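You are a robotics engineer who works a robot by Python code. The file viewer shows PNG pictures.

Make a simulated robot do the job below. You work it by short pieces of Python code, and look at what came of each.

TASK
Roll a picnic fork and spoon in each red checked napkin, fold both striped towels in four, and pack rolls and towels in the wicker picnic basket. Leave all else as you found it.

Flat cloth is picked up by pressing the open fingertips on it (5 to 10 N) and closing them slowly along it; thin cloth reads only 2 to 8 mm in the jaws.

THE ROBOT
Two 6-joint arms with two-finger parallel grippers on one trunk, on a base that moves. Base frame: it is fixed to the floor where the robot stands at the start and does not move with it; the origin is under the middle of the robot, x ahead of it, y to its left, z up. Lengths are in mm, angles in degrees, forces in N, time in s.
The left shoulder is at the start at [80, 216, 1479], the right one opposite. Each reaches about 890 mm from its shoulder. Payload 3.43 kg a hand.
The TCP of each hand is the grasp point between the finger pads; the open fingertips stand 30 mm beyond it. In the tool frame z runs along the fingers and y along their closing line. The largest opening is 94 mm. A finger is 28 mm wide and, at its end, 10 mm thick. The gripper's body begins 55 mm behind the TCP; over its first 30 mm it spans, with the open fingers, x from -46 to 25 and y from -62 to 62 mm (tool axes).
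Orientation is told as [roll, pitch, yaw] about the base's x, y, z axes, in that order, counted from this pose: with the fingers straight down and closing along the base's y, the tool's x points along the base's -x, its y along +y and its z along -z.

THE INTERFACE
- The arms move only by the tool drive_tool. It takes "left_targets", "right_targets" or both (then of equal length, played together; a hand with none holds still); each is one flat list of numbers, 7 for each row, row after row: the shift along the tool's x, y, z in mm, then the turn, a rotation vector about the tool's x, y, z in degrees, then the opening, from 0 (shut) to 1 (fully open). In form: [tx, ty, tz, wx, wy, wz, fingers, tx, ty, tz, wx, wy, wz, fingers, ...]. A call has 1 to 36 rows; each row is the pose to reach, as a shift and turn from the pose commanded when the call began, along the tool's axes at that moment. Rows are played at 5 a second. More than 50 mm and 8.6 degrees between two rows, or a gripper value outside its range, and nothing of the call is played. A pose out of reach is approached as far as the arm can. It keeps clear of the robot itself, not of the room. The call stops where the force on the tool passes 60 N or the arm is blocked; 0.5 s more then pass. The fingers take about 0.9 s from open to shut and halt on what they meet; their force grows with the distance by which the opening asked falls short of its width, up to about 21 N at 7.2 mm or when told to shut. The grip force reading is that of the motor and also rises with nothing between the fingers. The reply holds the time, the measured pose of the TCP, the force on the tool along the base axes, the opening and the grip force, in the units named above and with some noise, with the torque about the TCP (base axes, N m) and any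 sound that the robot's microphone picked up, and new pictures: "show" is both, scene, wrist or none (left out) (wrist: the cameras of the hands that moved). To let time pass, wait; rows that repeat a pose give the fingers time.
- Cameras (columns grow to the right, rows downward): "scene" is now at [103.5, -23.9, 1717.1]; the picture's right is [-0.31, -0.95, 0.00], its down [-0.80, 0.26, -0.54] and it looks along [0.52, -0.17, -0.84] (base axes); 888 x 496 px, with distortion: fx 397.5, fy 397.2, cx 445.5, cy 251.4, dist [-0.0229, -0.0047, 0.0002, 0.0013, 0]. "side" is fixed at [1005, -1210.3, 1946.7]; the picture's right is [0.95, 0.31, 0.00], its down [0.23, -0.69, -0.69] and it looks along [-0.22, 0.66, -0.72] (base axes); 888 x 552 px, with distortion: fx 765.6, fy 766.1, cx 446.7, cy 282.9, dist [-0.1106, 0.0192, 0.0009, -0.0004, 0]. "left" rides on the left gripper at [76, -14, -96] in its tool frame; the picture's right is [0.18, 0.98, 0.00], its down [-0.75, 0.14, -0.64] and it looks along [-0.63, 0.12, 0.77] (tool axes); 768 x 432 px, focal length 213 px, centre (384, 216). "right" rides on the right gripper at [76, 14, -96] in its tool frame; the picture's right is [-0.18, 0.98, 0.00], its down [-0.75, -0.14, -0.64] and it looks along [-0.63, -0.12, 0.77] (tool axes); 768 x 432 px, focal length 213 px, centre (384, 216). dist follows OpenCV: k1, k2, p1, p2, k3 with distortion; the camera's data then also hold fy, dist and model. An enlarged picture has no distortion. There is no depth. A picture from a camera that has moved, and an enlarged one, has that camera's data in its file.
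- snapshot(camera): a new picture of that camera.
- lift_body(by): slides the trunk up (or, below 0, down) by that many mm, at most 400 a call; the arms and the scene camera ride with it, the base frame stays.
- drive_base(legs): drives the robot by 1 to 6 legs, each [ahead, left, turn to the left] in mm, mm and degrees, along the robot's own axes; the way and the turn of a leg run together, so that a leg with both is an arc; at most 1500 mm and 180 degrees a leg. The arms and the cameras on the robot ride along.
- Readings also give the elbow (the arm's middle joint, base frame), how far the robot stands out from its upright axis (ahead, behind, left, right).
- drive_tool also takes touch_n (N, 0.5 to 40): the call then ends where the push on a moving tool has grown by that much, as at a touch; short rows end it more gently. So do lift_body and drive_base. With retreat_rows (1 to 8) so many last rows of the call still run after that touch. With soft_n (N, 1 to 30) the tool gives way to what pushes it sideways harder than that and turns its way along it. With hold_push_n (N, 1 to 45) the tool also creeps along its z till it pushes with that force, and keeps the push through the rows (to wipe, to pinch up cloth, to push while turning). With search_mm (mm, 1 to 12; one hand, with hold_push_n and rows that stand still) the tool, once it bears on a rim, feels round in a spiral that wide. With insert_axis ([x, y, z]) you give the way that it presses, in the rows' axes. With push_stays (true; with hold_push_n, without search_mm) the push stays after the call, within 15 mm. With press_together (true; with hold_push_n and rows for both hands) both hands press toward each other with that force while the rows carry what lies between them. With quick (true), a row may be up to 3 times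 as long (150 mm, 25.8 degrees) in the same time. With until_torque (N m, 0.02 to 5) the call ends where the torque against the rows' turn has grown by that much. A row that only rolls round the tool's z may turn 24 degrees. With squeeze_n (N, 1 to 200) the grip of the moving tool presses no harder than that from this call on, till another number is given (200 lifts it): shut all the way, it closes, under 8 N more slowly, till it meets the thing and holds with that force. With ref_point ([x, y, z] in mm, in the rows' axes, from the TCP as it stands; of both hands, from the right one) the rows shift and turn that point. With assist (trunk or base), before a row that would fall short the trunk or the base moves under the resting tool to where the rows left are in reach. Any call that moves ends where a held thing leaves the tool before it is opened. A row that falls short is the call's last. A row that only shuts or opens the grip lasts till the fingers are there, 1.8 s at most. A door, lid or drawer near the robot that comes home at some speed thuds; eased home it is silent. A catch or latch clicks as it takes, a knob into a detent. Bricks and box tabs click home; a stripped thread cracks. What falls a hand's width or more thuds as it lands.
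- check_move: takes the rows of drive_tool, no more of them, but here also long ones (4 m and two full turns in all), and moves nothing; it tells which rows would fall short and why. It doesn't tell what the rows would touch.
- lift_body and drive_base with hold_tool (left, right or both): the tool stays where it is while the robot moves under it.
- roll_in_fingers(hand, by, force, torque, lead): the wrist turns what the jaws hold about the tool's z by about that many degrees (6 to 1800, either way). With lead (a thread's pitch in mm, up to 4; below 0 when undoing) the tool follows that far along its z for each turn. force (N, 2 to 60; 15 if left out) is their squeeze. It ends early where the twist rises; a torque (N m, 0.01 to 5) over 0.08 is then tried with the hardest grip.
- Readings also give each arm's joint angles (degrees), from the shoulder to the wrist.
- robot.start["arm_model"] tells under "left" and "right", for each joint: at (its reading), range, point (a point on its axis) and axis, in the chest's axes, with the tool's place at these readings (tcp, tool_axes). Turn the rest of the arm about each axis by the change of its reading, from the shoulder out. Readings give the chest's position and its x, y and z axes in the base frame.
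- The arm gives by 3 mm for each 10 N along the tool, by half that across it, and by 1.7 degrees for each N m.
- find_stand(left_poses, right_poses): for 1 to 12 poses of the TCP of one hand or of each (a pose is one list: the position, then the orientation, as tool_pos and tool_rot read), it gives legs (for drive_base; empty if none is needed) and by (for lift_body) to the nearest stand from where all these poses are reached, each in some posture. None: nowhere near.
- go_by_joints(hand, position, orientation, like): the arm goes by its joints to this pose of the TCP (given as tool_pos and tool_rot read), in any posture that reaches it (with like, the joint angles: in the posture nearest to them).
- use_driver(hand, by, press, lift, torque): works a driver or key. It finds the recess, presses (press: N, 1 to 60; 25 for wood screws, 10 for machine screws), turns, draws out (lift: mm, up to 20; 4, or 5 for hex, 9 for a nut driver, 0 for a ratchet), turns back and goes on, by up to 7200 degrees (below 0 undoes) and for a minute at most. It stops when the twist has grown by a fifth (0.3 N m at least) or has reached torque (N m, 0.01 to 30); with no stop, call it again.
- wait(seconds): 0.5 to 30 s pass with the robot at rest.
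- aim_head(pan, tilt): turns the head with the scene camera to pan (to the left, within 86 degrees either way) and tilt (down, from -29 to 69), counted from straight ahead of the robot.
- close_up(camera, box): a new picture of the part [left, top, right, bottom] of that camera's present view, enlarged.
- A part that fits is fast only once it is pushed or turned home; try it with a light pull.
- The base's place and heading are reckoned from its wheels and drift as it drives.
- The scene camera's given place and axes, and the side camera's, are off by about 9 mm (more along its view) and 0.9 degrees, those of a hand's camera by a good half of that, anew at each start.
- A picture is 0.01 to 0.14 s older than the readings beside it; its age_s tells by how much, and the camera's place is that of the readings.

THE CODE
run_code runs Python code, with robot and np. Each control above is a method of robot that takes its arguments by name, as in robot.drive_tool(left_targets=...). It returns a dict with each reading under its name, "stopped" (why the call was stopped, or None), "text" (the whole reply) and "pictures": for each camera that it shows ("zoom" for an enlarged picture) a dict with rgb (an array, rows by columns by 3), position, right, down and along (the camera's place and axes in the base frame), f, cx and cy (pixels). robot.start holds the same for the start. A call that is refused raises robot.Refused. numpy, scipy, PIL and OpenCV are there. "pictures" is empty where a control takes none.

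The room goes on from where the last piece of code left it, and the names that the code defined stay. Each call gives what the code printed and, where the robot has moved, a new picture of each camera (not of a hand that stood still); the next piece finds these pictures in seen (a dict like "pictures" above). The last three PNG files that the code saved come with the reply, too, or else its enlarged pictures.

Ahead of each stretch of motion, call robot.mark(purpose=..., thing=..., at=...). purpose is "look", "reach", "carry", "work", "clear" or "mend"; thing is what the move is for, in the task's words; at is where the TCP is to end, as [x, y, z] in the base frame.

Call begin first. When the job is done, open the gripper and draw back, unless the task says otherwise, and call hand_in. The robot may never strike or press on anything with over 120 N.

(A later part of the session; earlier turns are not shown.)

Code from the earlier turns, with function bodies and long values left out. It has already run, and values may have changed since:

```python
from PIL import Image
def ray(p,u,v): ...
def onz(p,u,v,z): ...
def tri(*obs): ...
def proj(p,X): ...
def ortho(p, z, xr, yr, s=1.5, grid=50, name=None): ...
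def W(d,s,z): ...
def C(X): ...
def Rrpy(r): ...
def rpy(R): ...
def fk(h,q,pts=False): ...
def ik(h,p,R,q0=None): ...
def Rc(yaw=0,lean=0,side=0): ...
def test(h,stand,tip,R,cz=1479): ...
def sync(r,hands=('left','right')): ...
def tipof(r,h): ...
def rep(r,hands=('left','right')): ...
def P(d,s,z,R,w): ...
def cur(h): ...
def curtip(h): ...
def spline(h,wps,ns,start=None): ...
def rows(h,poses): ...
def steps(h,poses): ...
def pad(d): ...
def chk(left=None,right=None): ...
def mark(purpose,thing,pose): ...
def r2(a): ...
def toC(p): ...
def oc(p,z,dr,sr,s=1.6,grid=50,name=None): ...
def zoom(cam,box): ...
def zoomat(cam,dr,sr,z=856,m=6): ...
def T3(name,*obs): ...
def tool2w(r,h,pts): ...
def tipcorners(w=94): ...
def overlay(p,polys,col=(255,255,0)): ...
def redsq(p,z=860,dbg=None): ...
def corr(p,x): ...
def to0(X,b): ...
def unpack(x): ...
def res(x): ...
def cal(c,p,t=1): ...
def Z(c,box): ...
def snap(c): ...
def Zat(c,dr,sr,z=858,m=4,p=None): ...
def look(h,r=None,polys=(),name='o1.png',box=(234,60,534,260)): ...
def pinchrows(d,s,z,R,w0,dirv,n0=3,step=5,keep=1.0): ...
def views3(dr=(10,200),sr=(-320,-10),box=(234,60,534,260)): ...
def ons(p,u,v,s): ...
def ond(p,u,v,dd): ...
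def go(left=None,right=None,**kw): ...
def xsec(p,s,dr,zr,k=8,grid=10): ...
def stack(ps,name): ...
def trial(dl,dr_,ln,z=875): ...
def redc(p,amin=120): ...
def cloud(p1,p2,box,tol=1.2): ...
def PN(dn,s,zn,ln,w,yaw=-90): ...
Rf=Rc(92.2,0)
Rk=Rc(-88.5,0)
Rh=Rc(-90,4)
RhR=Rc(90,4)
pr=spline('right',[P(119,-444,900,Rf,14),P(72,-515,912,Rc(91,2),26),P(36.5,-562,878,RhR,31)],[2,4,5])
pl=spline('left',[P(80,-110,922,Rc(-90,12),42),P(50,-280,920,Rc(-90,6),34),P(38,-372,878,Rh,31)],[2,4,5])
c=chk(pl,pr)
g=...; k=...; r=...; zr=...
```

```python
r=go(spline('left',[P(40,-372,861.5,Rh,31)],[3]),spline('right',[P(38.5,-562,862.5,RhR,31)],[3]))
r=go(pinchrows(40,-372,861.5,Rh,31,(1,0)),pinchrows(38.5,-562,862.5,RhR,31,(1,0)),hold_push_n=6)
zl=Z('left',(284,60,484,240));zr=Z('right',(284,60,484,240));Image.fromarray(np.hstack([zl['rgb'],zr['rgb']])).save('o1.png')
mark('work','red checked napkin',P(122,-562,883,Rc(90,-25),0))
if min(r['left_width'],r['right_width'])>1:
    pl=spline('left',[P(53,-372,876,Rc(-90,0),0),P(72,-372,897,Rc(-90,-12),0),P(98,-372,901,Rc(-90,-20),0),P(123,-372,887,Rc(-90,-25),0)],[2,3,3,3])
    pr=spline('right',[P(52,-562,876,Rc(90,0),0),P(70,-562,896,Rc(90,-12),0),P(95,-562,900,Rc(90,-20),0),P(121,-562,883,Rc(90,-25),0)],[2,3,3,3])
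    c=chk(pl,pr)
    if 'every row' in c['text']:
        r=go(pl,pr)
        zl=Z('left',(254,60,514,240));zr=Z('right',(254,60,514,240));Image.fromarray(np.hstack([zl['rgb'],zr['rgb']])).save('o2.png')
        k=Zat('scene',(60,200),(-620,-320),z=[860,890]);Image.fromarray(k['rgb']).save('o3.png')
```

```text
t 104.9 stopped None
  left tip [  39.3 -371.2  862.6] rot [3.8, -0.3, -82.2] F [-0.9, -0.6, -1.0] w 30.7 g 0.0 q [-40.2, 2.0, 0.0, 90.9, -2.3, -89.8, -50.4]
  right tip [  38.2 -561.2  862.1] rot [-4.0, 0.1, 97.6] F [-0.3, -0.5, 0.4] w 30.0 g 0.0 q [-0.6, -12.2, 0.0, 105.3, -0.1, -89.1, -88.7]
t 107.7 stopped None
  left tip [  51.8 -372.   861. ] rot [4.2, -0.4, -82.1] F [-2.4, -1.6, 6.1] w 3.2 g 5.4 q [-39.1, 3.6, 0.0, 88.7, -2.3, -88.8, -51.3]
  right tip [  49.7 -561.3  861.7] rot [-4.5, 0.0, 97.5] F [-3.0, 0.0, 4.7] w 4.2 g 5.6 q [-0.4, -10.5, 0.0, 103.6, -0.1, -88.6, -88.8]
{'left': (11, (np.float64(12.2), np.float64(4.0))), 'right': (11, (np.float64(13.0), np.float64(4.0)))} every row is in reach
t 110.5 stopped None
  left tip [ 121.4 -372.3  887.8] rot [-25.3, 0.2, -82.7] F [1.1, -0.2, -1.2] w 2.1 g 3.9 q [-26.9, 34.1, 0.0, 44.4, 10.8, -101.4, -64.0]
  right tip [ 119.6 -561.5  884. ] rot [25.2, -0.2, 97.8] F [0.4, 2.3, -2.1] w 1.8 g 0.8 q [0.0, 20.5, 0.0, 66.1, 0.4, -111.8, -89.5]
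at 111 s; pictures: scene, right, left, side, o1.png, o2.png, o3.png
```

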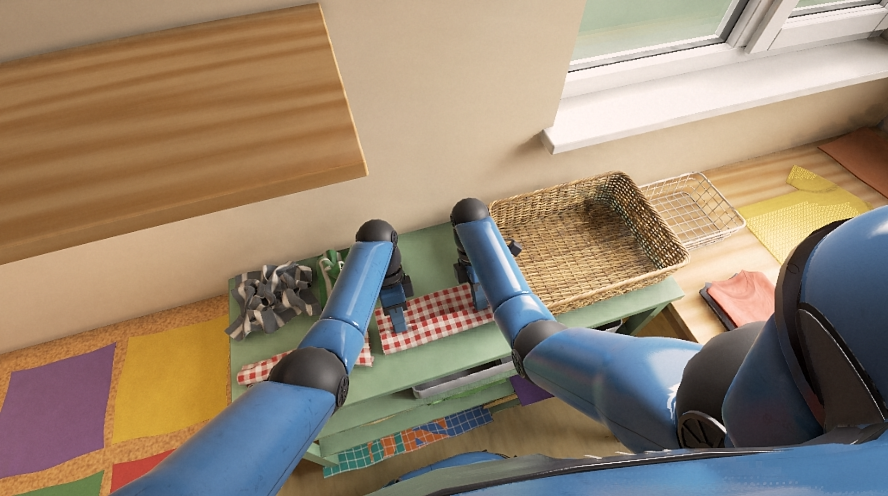

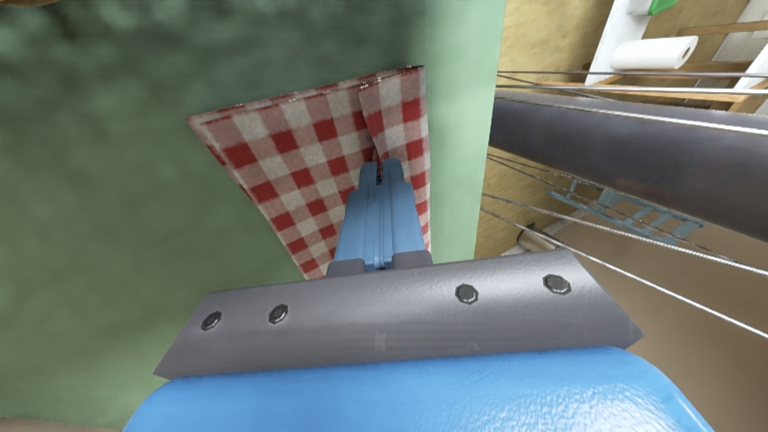

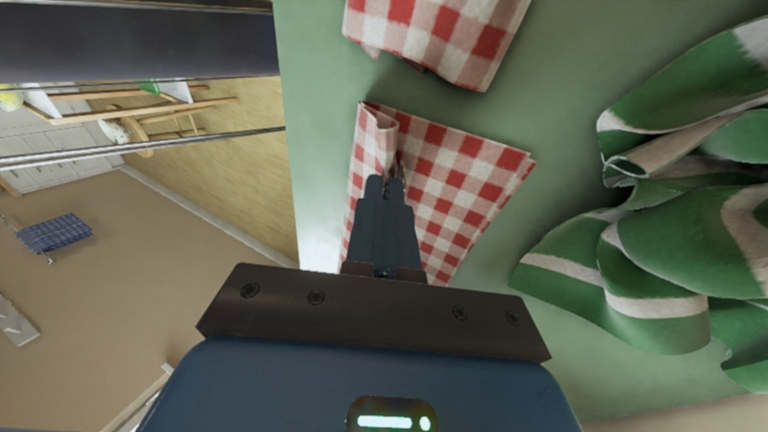

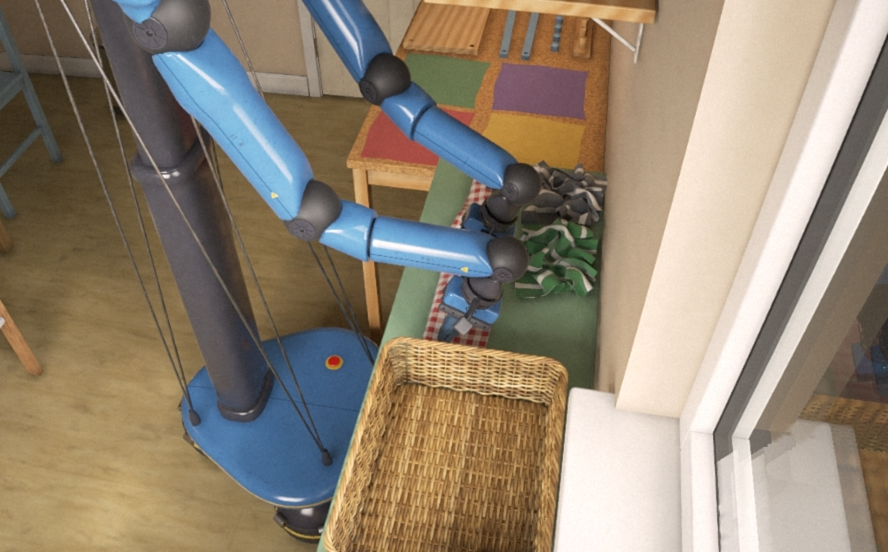

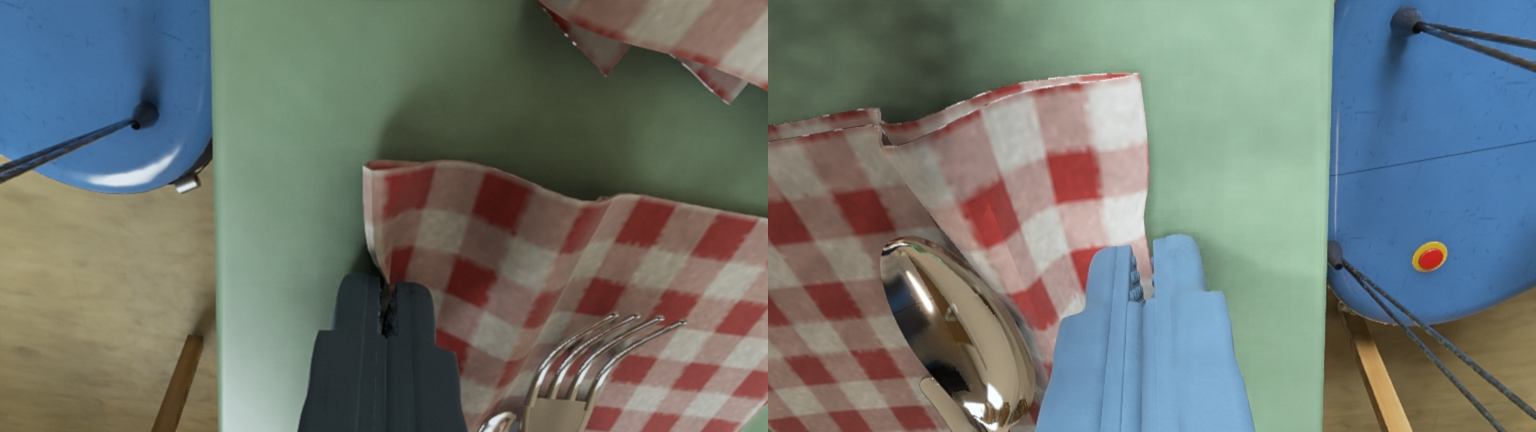

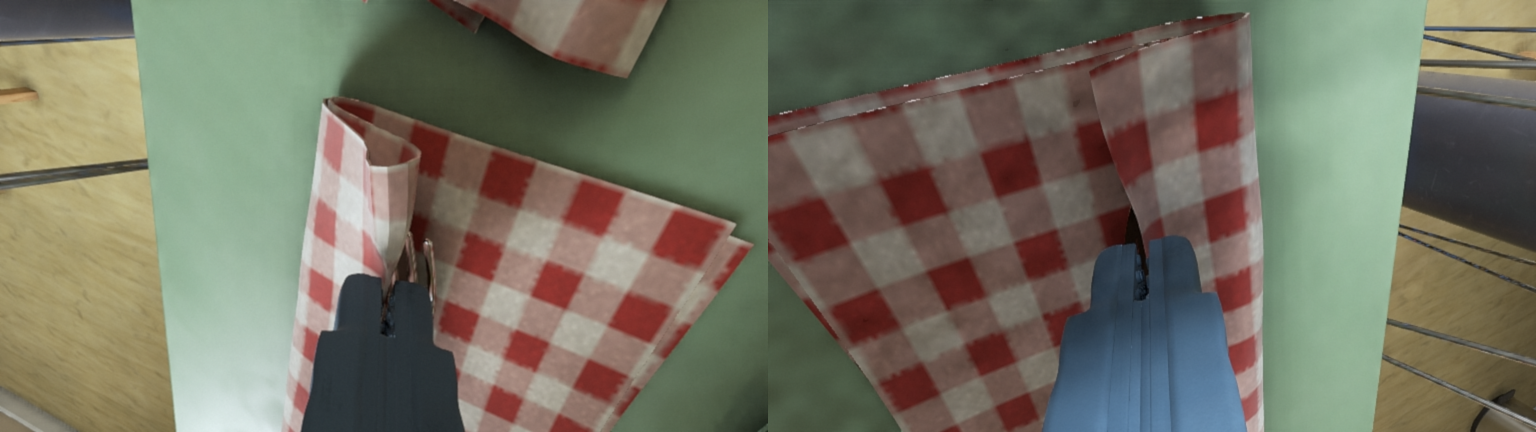

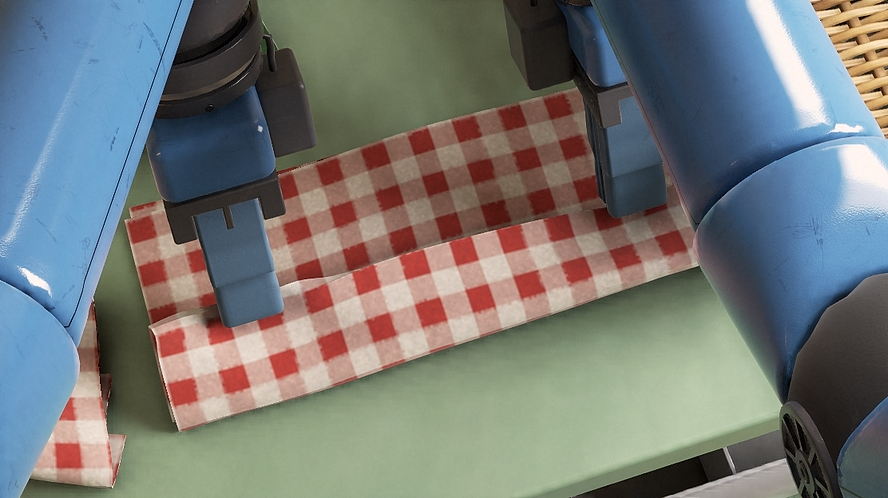

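```python
oc(k,868,(50,210),(-630,-310),4,10,name='o1.png')
print([ons(zl,*q,-323) for q in [(325,102),(418,155),(370,160),(733,222)]])
print([ons(zr,*q,-613) for q in [(1248-768,14),(1090-768,70)]])
```

```text
[array([  90.1, -323. ,  880. ]), array([ 123.7, -323. ,  897.1]), array([ 118.7, -323. ,  910.4]), array([ 191.4, -323. ,  868.3])]
[array([  80.7, -613. ,  876. ]), array([ 123.8, -613. ,  887. ])]
at 111 s; pictures: o1.png
```

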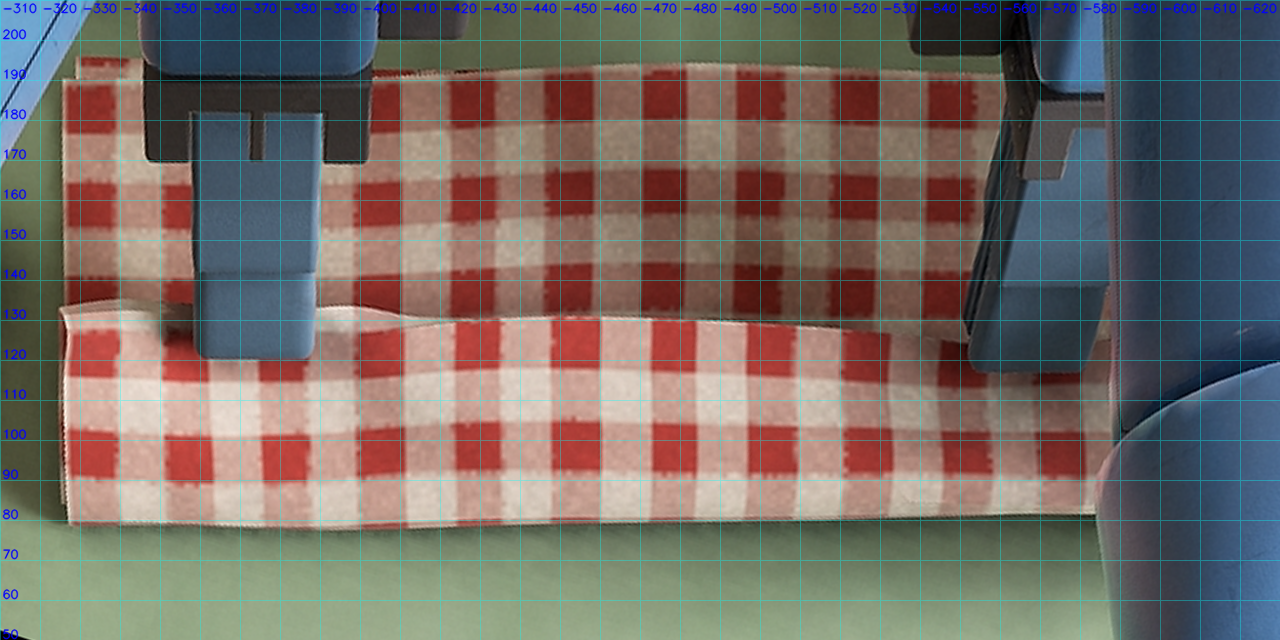

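```python
RvL=Rc(-90,0);RvR=Rc(90,0)
pl=spline('left',[P(134,-372,882,Rc(-90,-24),0),P(134,-372,884,Rc(-90,-24),13),P(146,-372,902,Rc(-90,-19),20),P(172,-368,905,Rc(-90,-4),24),P(178,-366,882,Rc(-90,4),24)],[2,2,2,3,3])
pr=spline('right',[P(124,-562,880,Rc(90,-25),0),P(124,-562,883,Rc(90,-25),13),P(136,-562,900,Rc(90,-19),20),P(168,-564,903,Rc(90,-4),24),P(178,-566,882,Rc(90,4),24)],[2,2,2,3,3])
c=chk(pl,pr)
if 'every row' in c['text']:
    r=go(pl[:4],pr[:4]);mark('reach','red checked napkin',P(178,-566,861,RvR,24));r=go(pl[4:],pr[4:])
    zl=Z('left',(204,40,504,260));zr=Z('right',(264,40,564,260))
    a=oc(zl,861,(60,220),(-450,-300),5,10);b=oc(zr,861,(60,220),(-640,-490),5,10);Image.fromarray(np.hstack([a,b])).save('o1.png')
    Image.fromarray(np.hstack([zl['rgb'],zr['rgb']])).save('o2.png')
    k=Zat('scene',(60,200),(-620,-320),z=[860,890]);oc(k,868,(50,210),(-630,-310),4,10,name='o3.png')
```

```text
{'left': (12, (np.float64(11.5), np.float64(5.0))), 'right': (12, (np.float64(11.0), np.float64(5.0)))} every row is in reach
t 112.0 stopped None
  left tip [ 133.2 -372.7  884.2] rot [-24.5, 0.5, -82.7] F [1.3, -0.5, -1.7] w 13.3 g 0.1 q [-26.6, 36.8, 0.0, 39.2, 10.1, -98.4, -64.8]
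  right tip [ 122.7 -561.8  883.3] rot [25.2, -0.2, 97.8] F [0.3, 0.9, -1.3] w 12.7 g 0.1 q [0.0, 21.1, 0.0, 65.2, 0.4, -111.4, -89.6]
t 114.2 stopped None
  left tip [ 176.3 -366.8  882.3] rot [3.5, 0.3, -82.6] F [-0.1, -0.6, -0.6] w 24.2 g 0.0 q [-29.4, 21.0, 0.0, 69.0, -2.0, -87.1, -61.4]
  right tip [ 176.6 -565.5  882.4] rot [-3.4, -0.2, 97.8] F [0.2, -0.1, 0.1] w 24.7 g 0.1 q [0.5, 10.1, 0.0, 84.5, 0.1, -91.2, -90.0]
at 114 s; pictures: scene, right, left, side, o1.png, o2.png, o3.png
```

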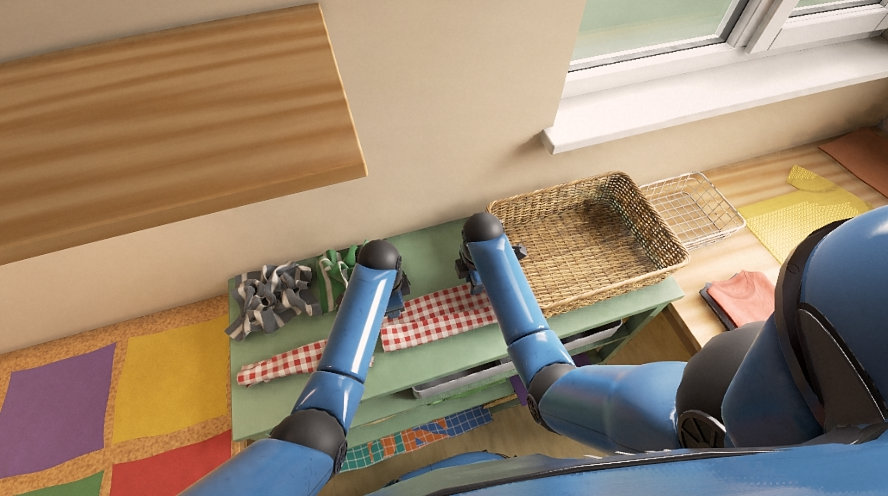

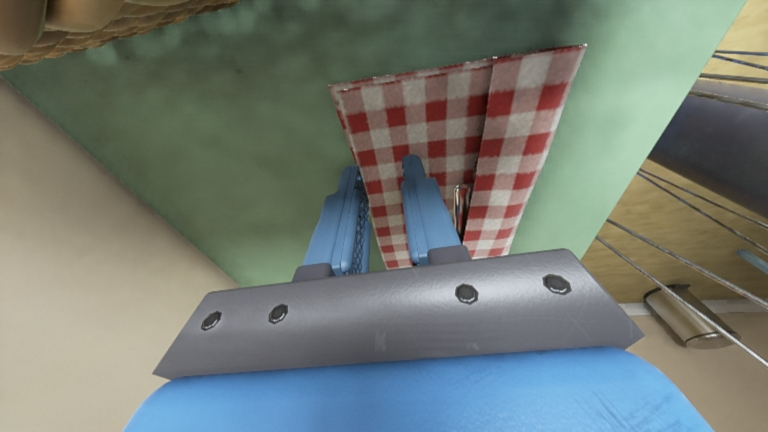

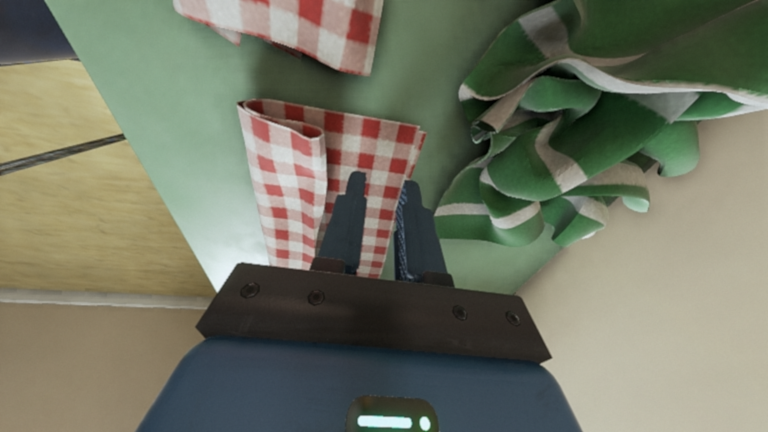

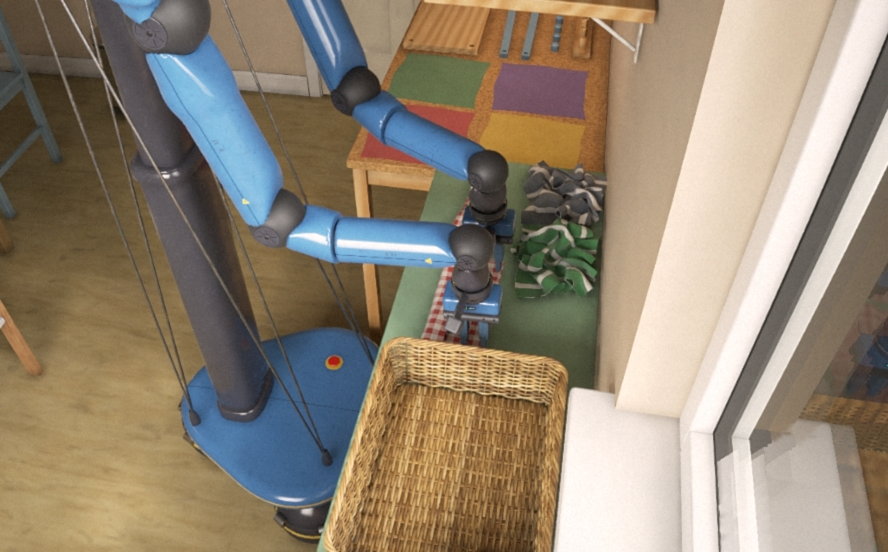

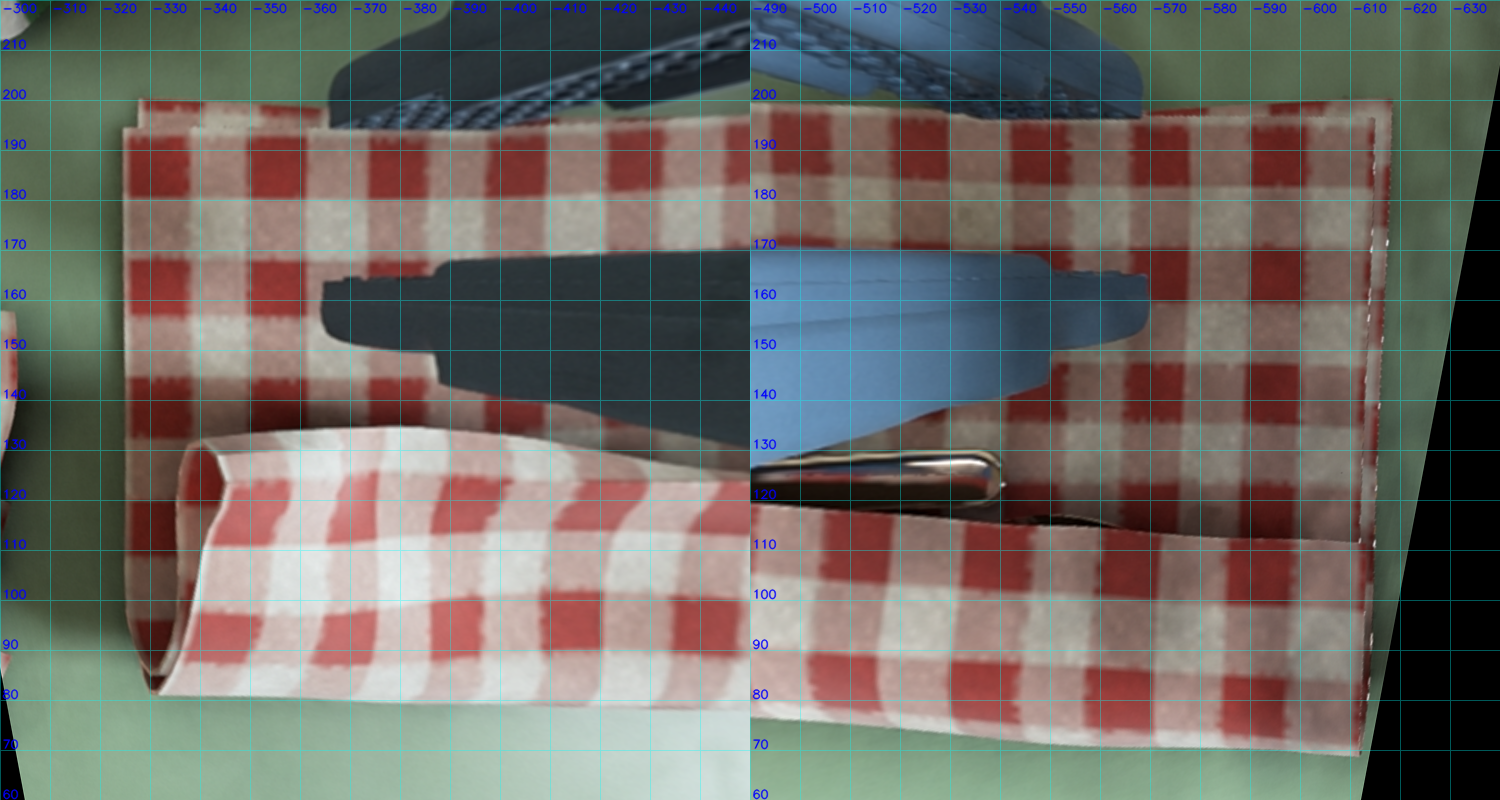

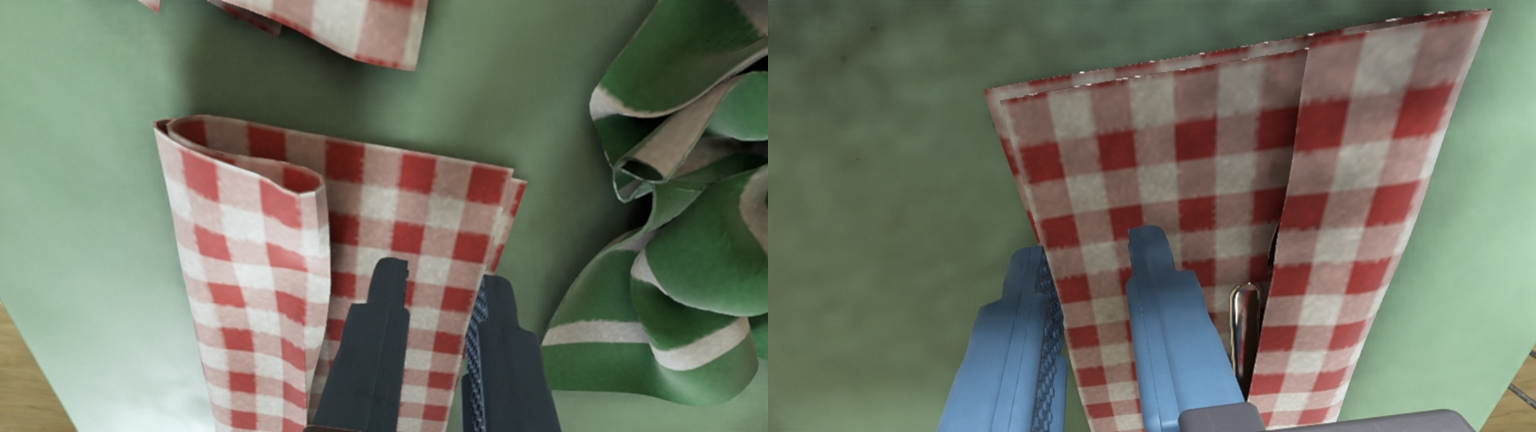

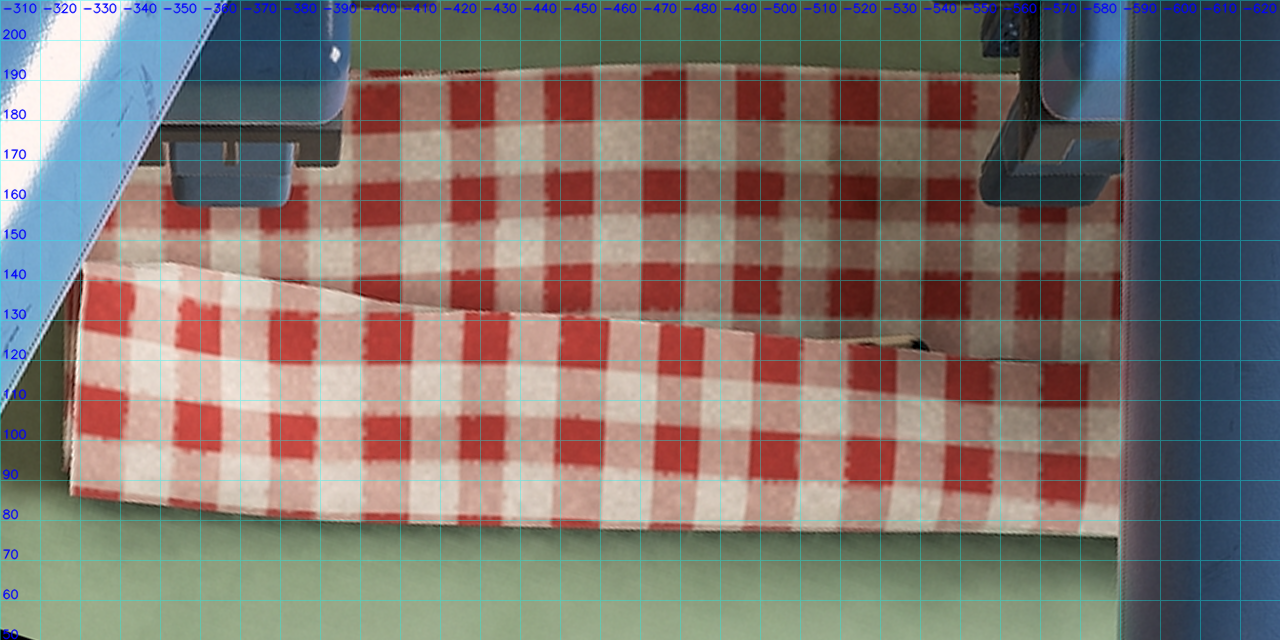

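```python
import inspect
zl,zr,g,k=views3((60,230),(-640,-300))
```

```text
at 114 s; pictures: o1.png, o2.png, o3.png
```

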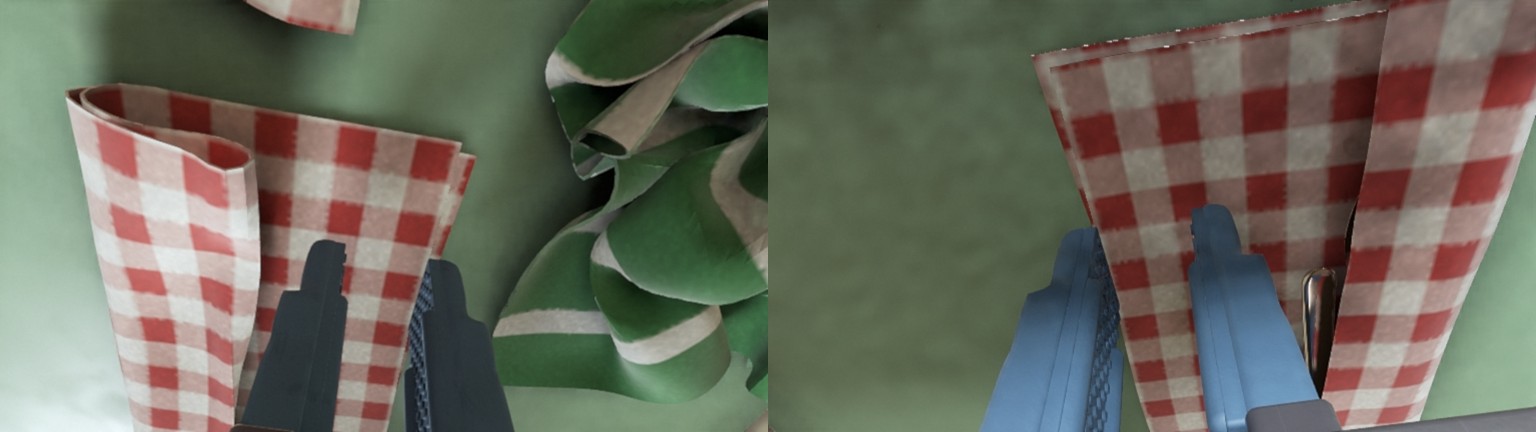

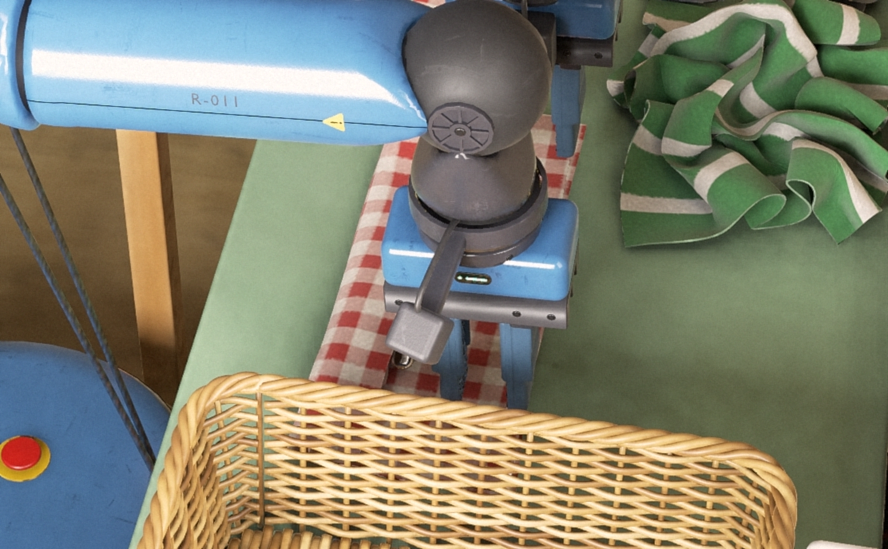

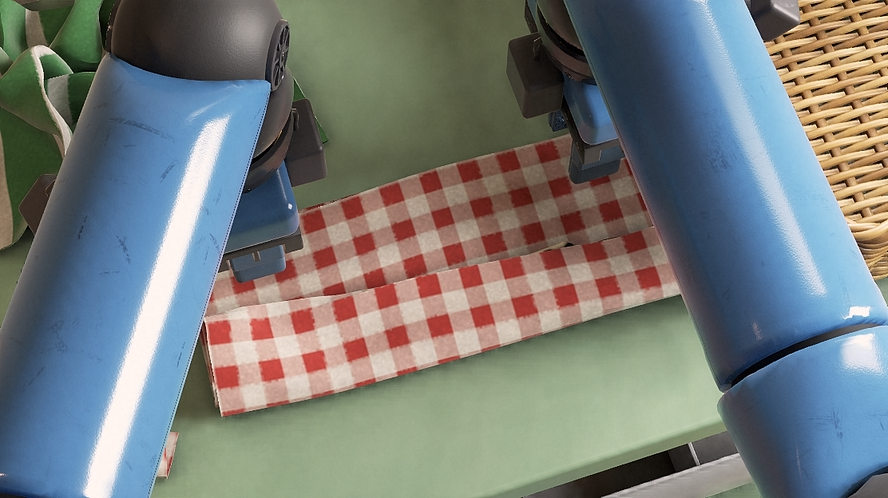

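```python
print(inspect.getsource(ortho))
a=oc(zl,861,(150,260),(-420,-310),5,10);b=oc(zr,861,(150,260),(-630,-520),5,10)
print(type(a),getattr(a,'shape',None))
Image.fromarray(np.hstack([a,b])).save('o1.png')
x=xsec(zl,-325,(70,210),(850,910),7);Image.fromarray(x).save('o2.png')
zr2=Z('right',(330,20,630,220));x=xsec(zr2,-617,(60,210),(850,910),7);Image.fromarray(np.vstack([x])).save('o3.png')
```

```text
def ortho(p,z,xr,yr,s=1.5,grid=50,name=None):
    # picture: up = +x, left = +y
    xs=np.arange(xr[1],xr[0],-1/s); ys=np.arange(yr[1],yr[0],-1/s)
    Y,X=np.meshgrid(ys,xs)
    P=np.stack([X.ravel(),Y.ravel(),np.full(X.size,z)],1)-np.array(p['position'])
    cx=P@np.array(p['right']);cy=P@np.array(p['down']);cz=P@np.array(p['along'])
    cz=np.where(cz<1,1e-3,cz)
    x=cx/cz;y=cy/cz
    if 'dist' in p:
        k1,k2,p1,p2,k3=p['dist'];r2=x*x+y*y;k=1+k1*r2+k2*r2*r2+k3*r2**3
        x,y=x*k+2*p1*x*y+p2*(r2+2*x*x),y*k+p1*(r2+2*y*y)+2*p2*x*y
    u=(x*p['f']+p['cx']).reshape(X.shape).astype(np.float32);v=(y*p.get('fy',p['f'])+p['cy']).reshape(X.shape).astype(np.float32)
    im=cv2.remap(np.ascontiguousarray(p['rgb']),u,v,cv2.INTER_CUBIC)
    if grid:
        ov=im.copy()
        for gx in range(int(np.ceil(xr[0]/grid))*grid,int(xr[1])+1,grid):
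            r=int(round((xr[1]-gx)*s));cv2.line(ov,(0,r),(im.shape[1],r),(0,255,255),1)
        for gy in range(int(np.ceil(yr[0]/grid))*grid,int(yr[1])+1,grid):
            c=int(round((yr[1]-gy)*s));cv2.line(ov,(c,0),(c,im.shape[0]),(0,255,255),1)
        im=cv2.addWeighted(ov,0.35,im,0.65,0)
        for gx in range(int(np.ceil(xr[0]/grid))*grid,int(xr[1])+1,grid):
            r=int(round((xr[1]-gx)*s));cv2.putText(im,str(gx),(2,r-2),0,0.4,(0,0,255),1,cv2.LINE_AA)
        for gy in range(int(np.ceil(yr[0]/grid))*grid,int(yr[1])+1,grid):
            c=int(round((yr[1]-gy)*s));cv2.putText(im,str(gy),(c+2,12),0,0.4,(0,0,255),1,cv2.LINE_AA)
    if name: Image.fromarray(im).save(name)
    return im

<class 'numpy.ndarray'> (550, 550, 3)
at 114 s; pictures: o1.png, o2.png, o3.png
```

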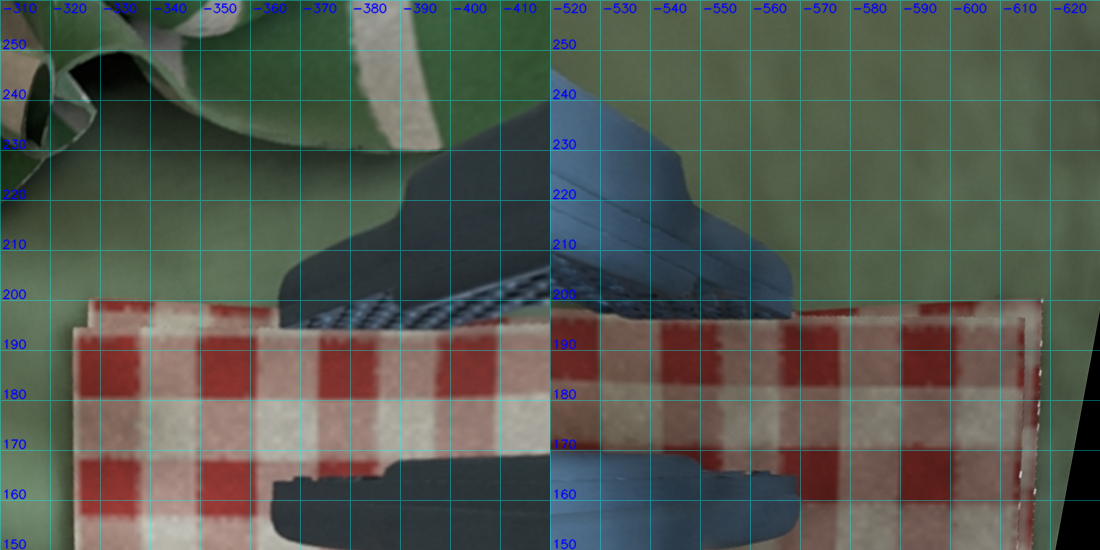

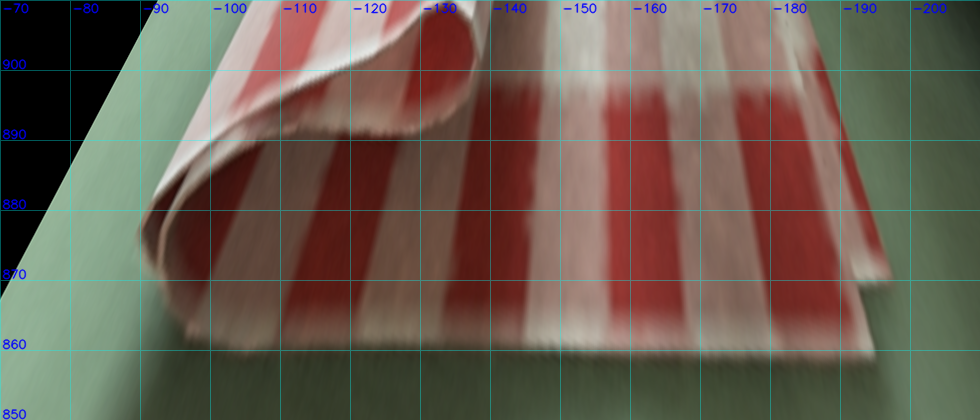

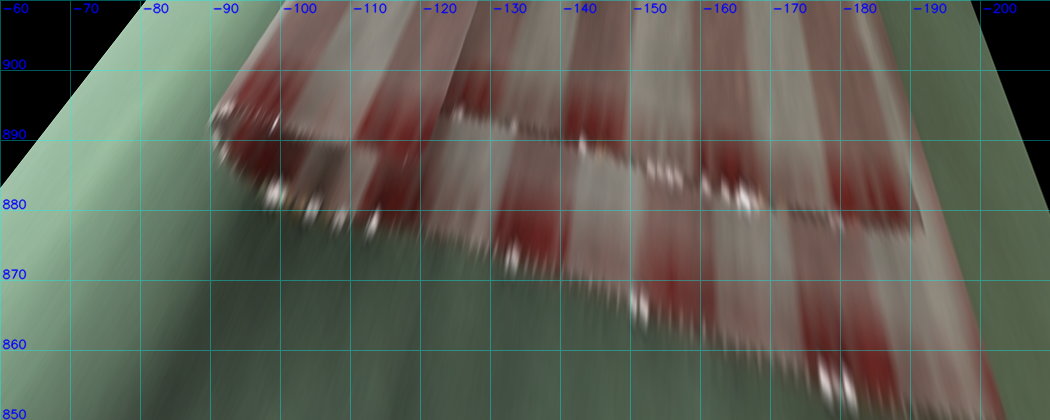

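```python
RL=Rc(-90,-2.2);RR=Rc(90,-2.2)
pl=P(189.5,-366.5,862.5,RL,24);pr=P(188.5,-565.5,862.5,RR,24)
mark('reach','red checked napkin',pl)
L=spline('left',[P(187,-366.5,872,Rc(-90,-1),24),pl],[2,2]);Rr=spline('right',[P(186,-565.5,872,Rc(90,-1),24),pr],[2,2])
r=go(L,Rr)
mark('work','red checked napkin',pl)
r=go(pinchrows(189.5,-366.5,862.5,RL,24,(-1,0),n0=4,step=4),pinchrows(188.5,-565.5,862.5,RR,24,(-1,0),n0=4,step=4),hold_push_n=6)
zl,zr,g,k=views3((60,230),(-640,-300))
```

```text
t 116.0 stopped None
  left tip [ 188.6 -367.2  862.6] rot [-2.2, 0.4, -82.6] F [0.5, -0.7, -1.2] w 24.2 g 0.1 q [-27.6, 28.2, 0.0, 54.0, 0.6, -84.4, -63.3]
  right tip [ 187.  -565.3  862.4] rot [2.4, -0.2, 97.8] F [0.8, -0.1, -0.3] w 24.7 g 0.0 q [0.5, 16.1, 0.0, 72.7, 0.2, -91.2, -90.0]
t 118.7 stopped None
  left tip [ 180.8 -367.8  861.1] rot [-2.1, 0.3, -82.5] F [2.5, 0.1, 5.7] w 3.9 g 20.7 q [-28.0, 26.9, 0.0, 55.8, 0.7, -84.8, -62.9]
  right tip [ 178.7 -564.5  861.3] rot [2.4, -0.1, 97.8] F [2.4, 0.8, 4.3] w 4.5 g 12.9 q [0.3, 14.9, 0.0, 74.2, 0.1, -91.5, -89.9]
at 119 s; pictures: scene, right, left, side, o1.png, o2.png, o3.png
```

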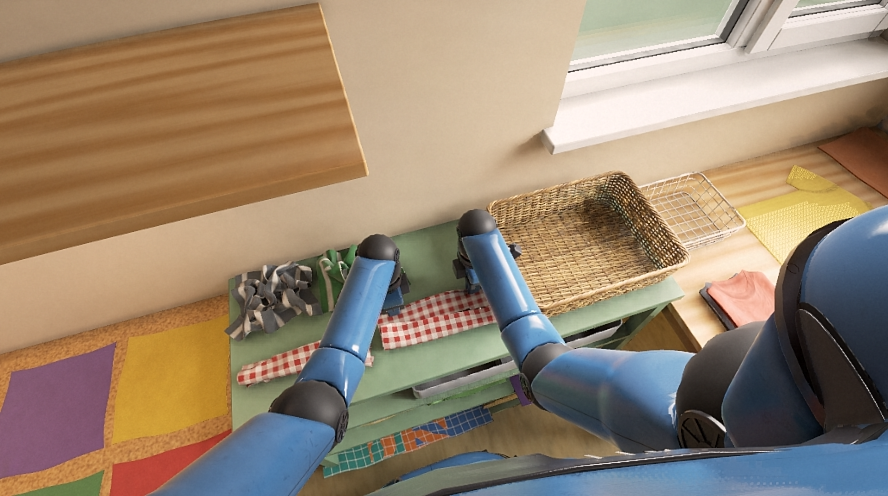

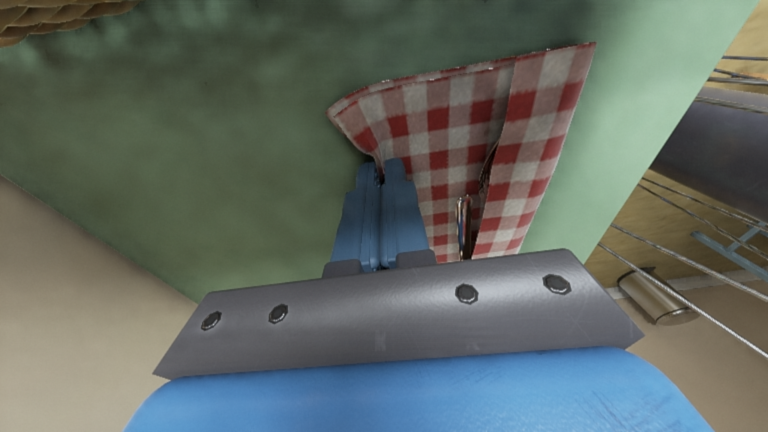

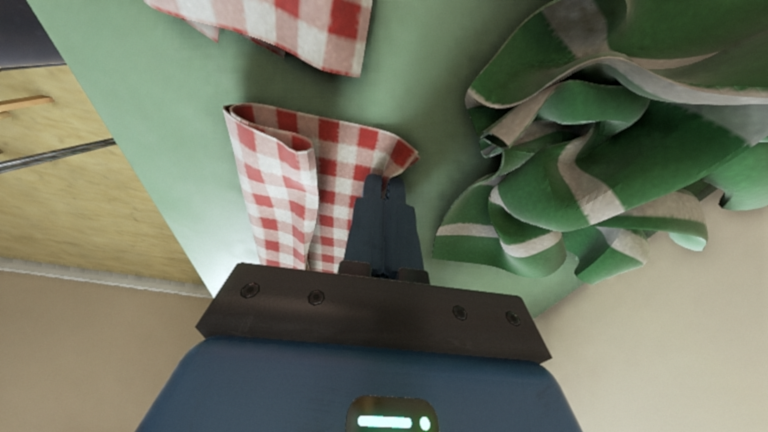

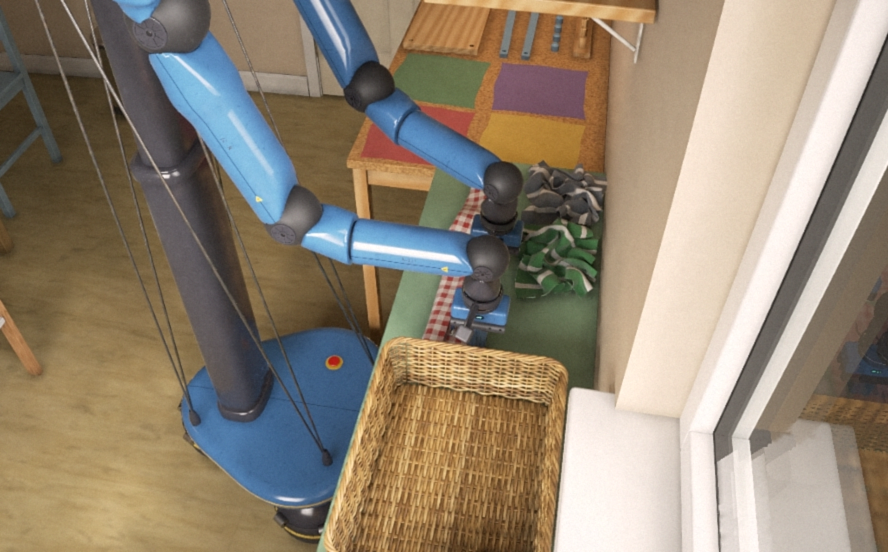

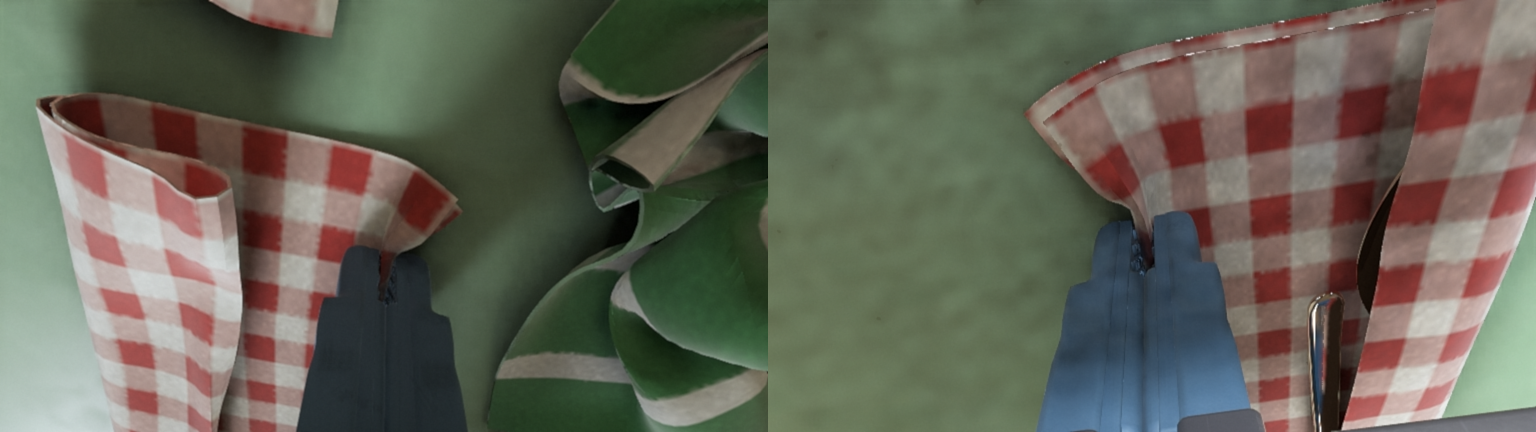

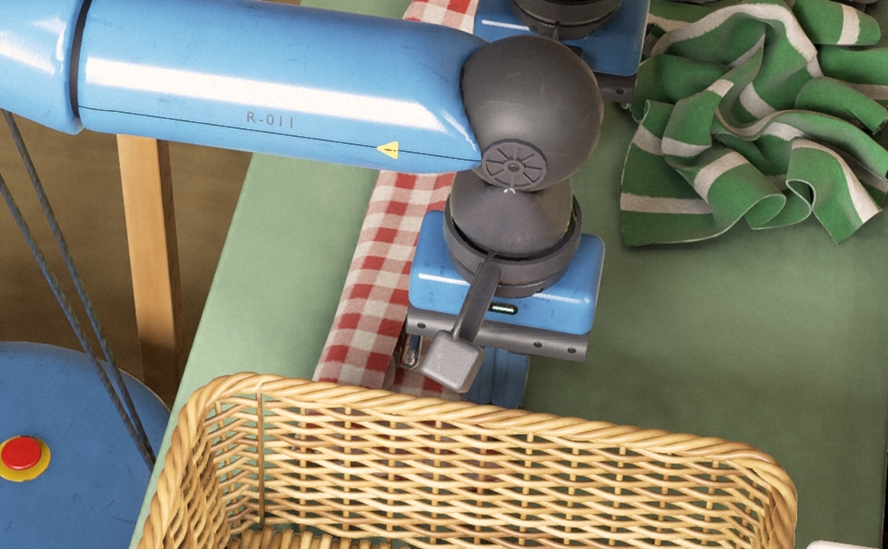

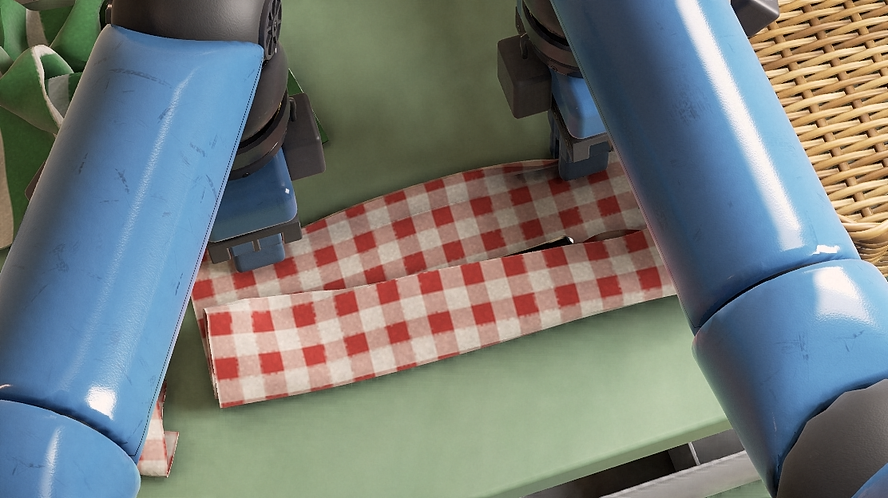

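```python
L=spline('left',[P(171,-367.5,878,Rc(-90,3),0),P(151,-367.5,895,Rc(-90,13),0),P(129,-367.5,899,Rc(-90,24),0),P(111,-367.5,892,Rc(-90,34),0)],[2,2,2,3])
Rr=spline('right',[P(166,-565,877,Rc(90,3),0),P(143,-565,892,Rc(90,13),0),P(118,-565,893,Rc(90,24),0),P(96,-565,884,Rc(90,34),0)],[2,2,2,3])
c=chk(L,Rr)
```

```text
{'left': (9, (np.float64(15.2), np.float64(5.5))), 'right': (9, (np.float64(16.0), np.float64(5.5)))} every row is in reach
at 119 s; pictures: scene, side
```

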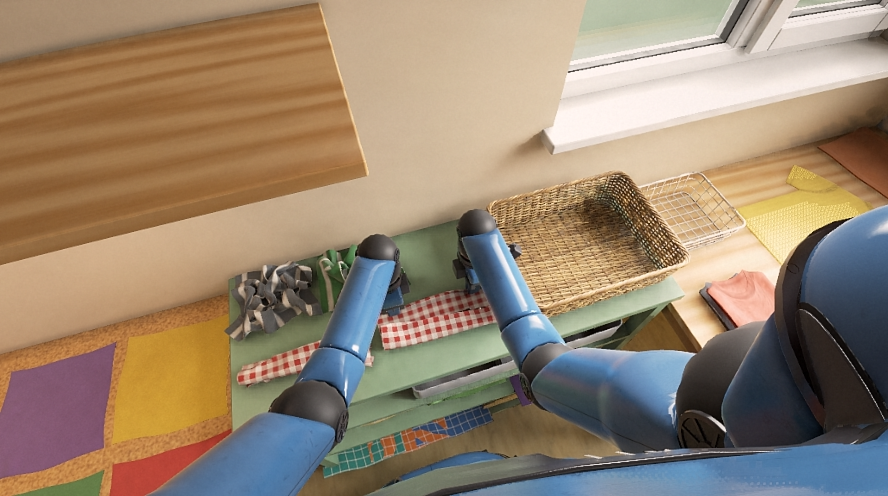

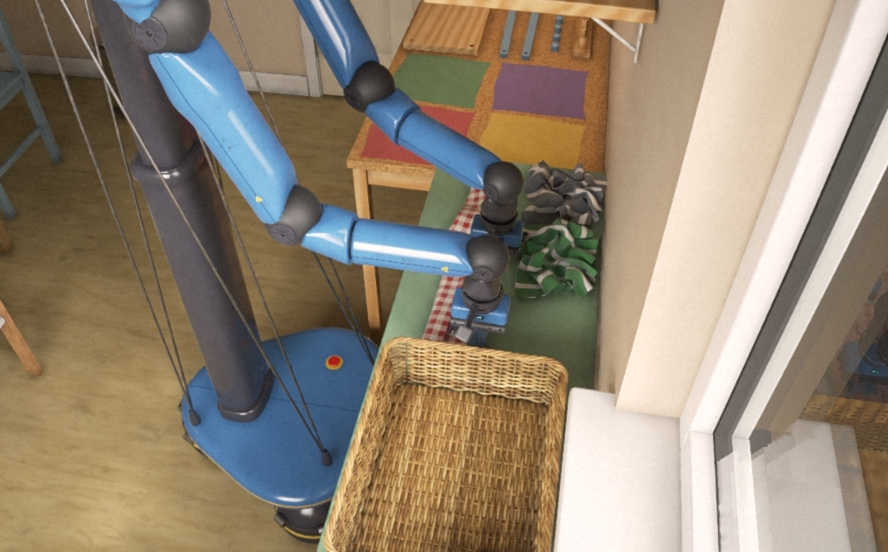

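```python
mark('work','red checked napkin',L[-1])
r=go(L,Rr)
zl,zr,g,k=views3((50,200),(-640,-300))
```

```text
t 121.1 stopped None
  left tip [ 110.6 -367.4  892.7] rot [33.6, -0.1, -82.1] F [-0.5, -1.4, -0.9] w 3.6 g 20.7 q [-44.5, -3.3, 0.0, 95.2, -24.5, -68.4, -41.5]
  right tip [  96.3 -565.   883.9] rot [-33.7, -0.2, 97.9] F [-1.8, 0.1, 0.3] w 3.4 g 21.1 q [0.4, -20.7, 0.0, 108.9, 0.2, -54.5, -90.1]
at 121 s; pictures: scene, right, left, side, o1.png, o2.png, o3.png
```

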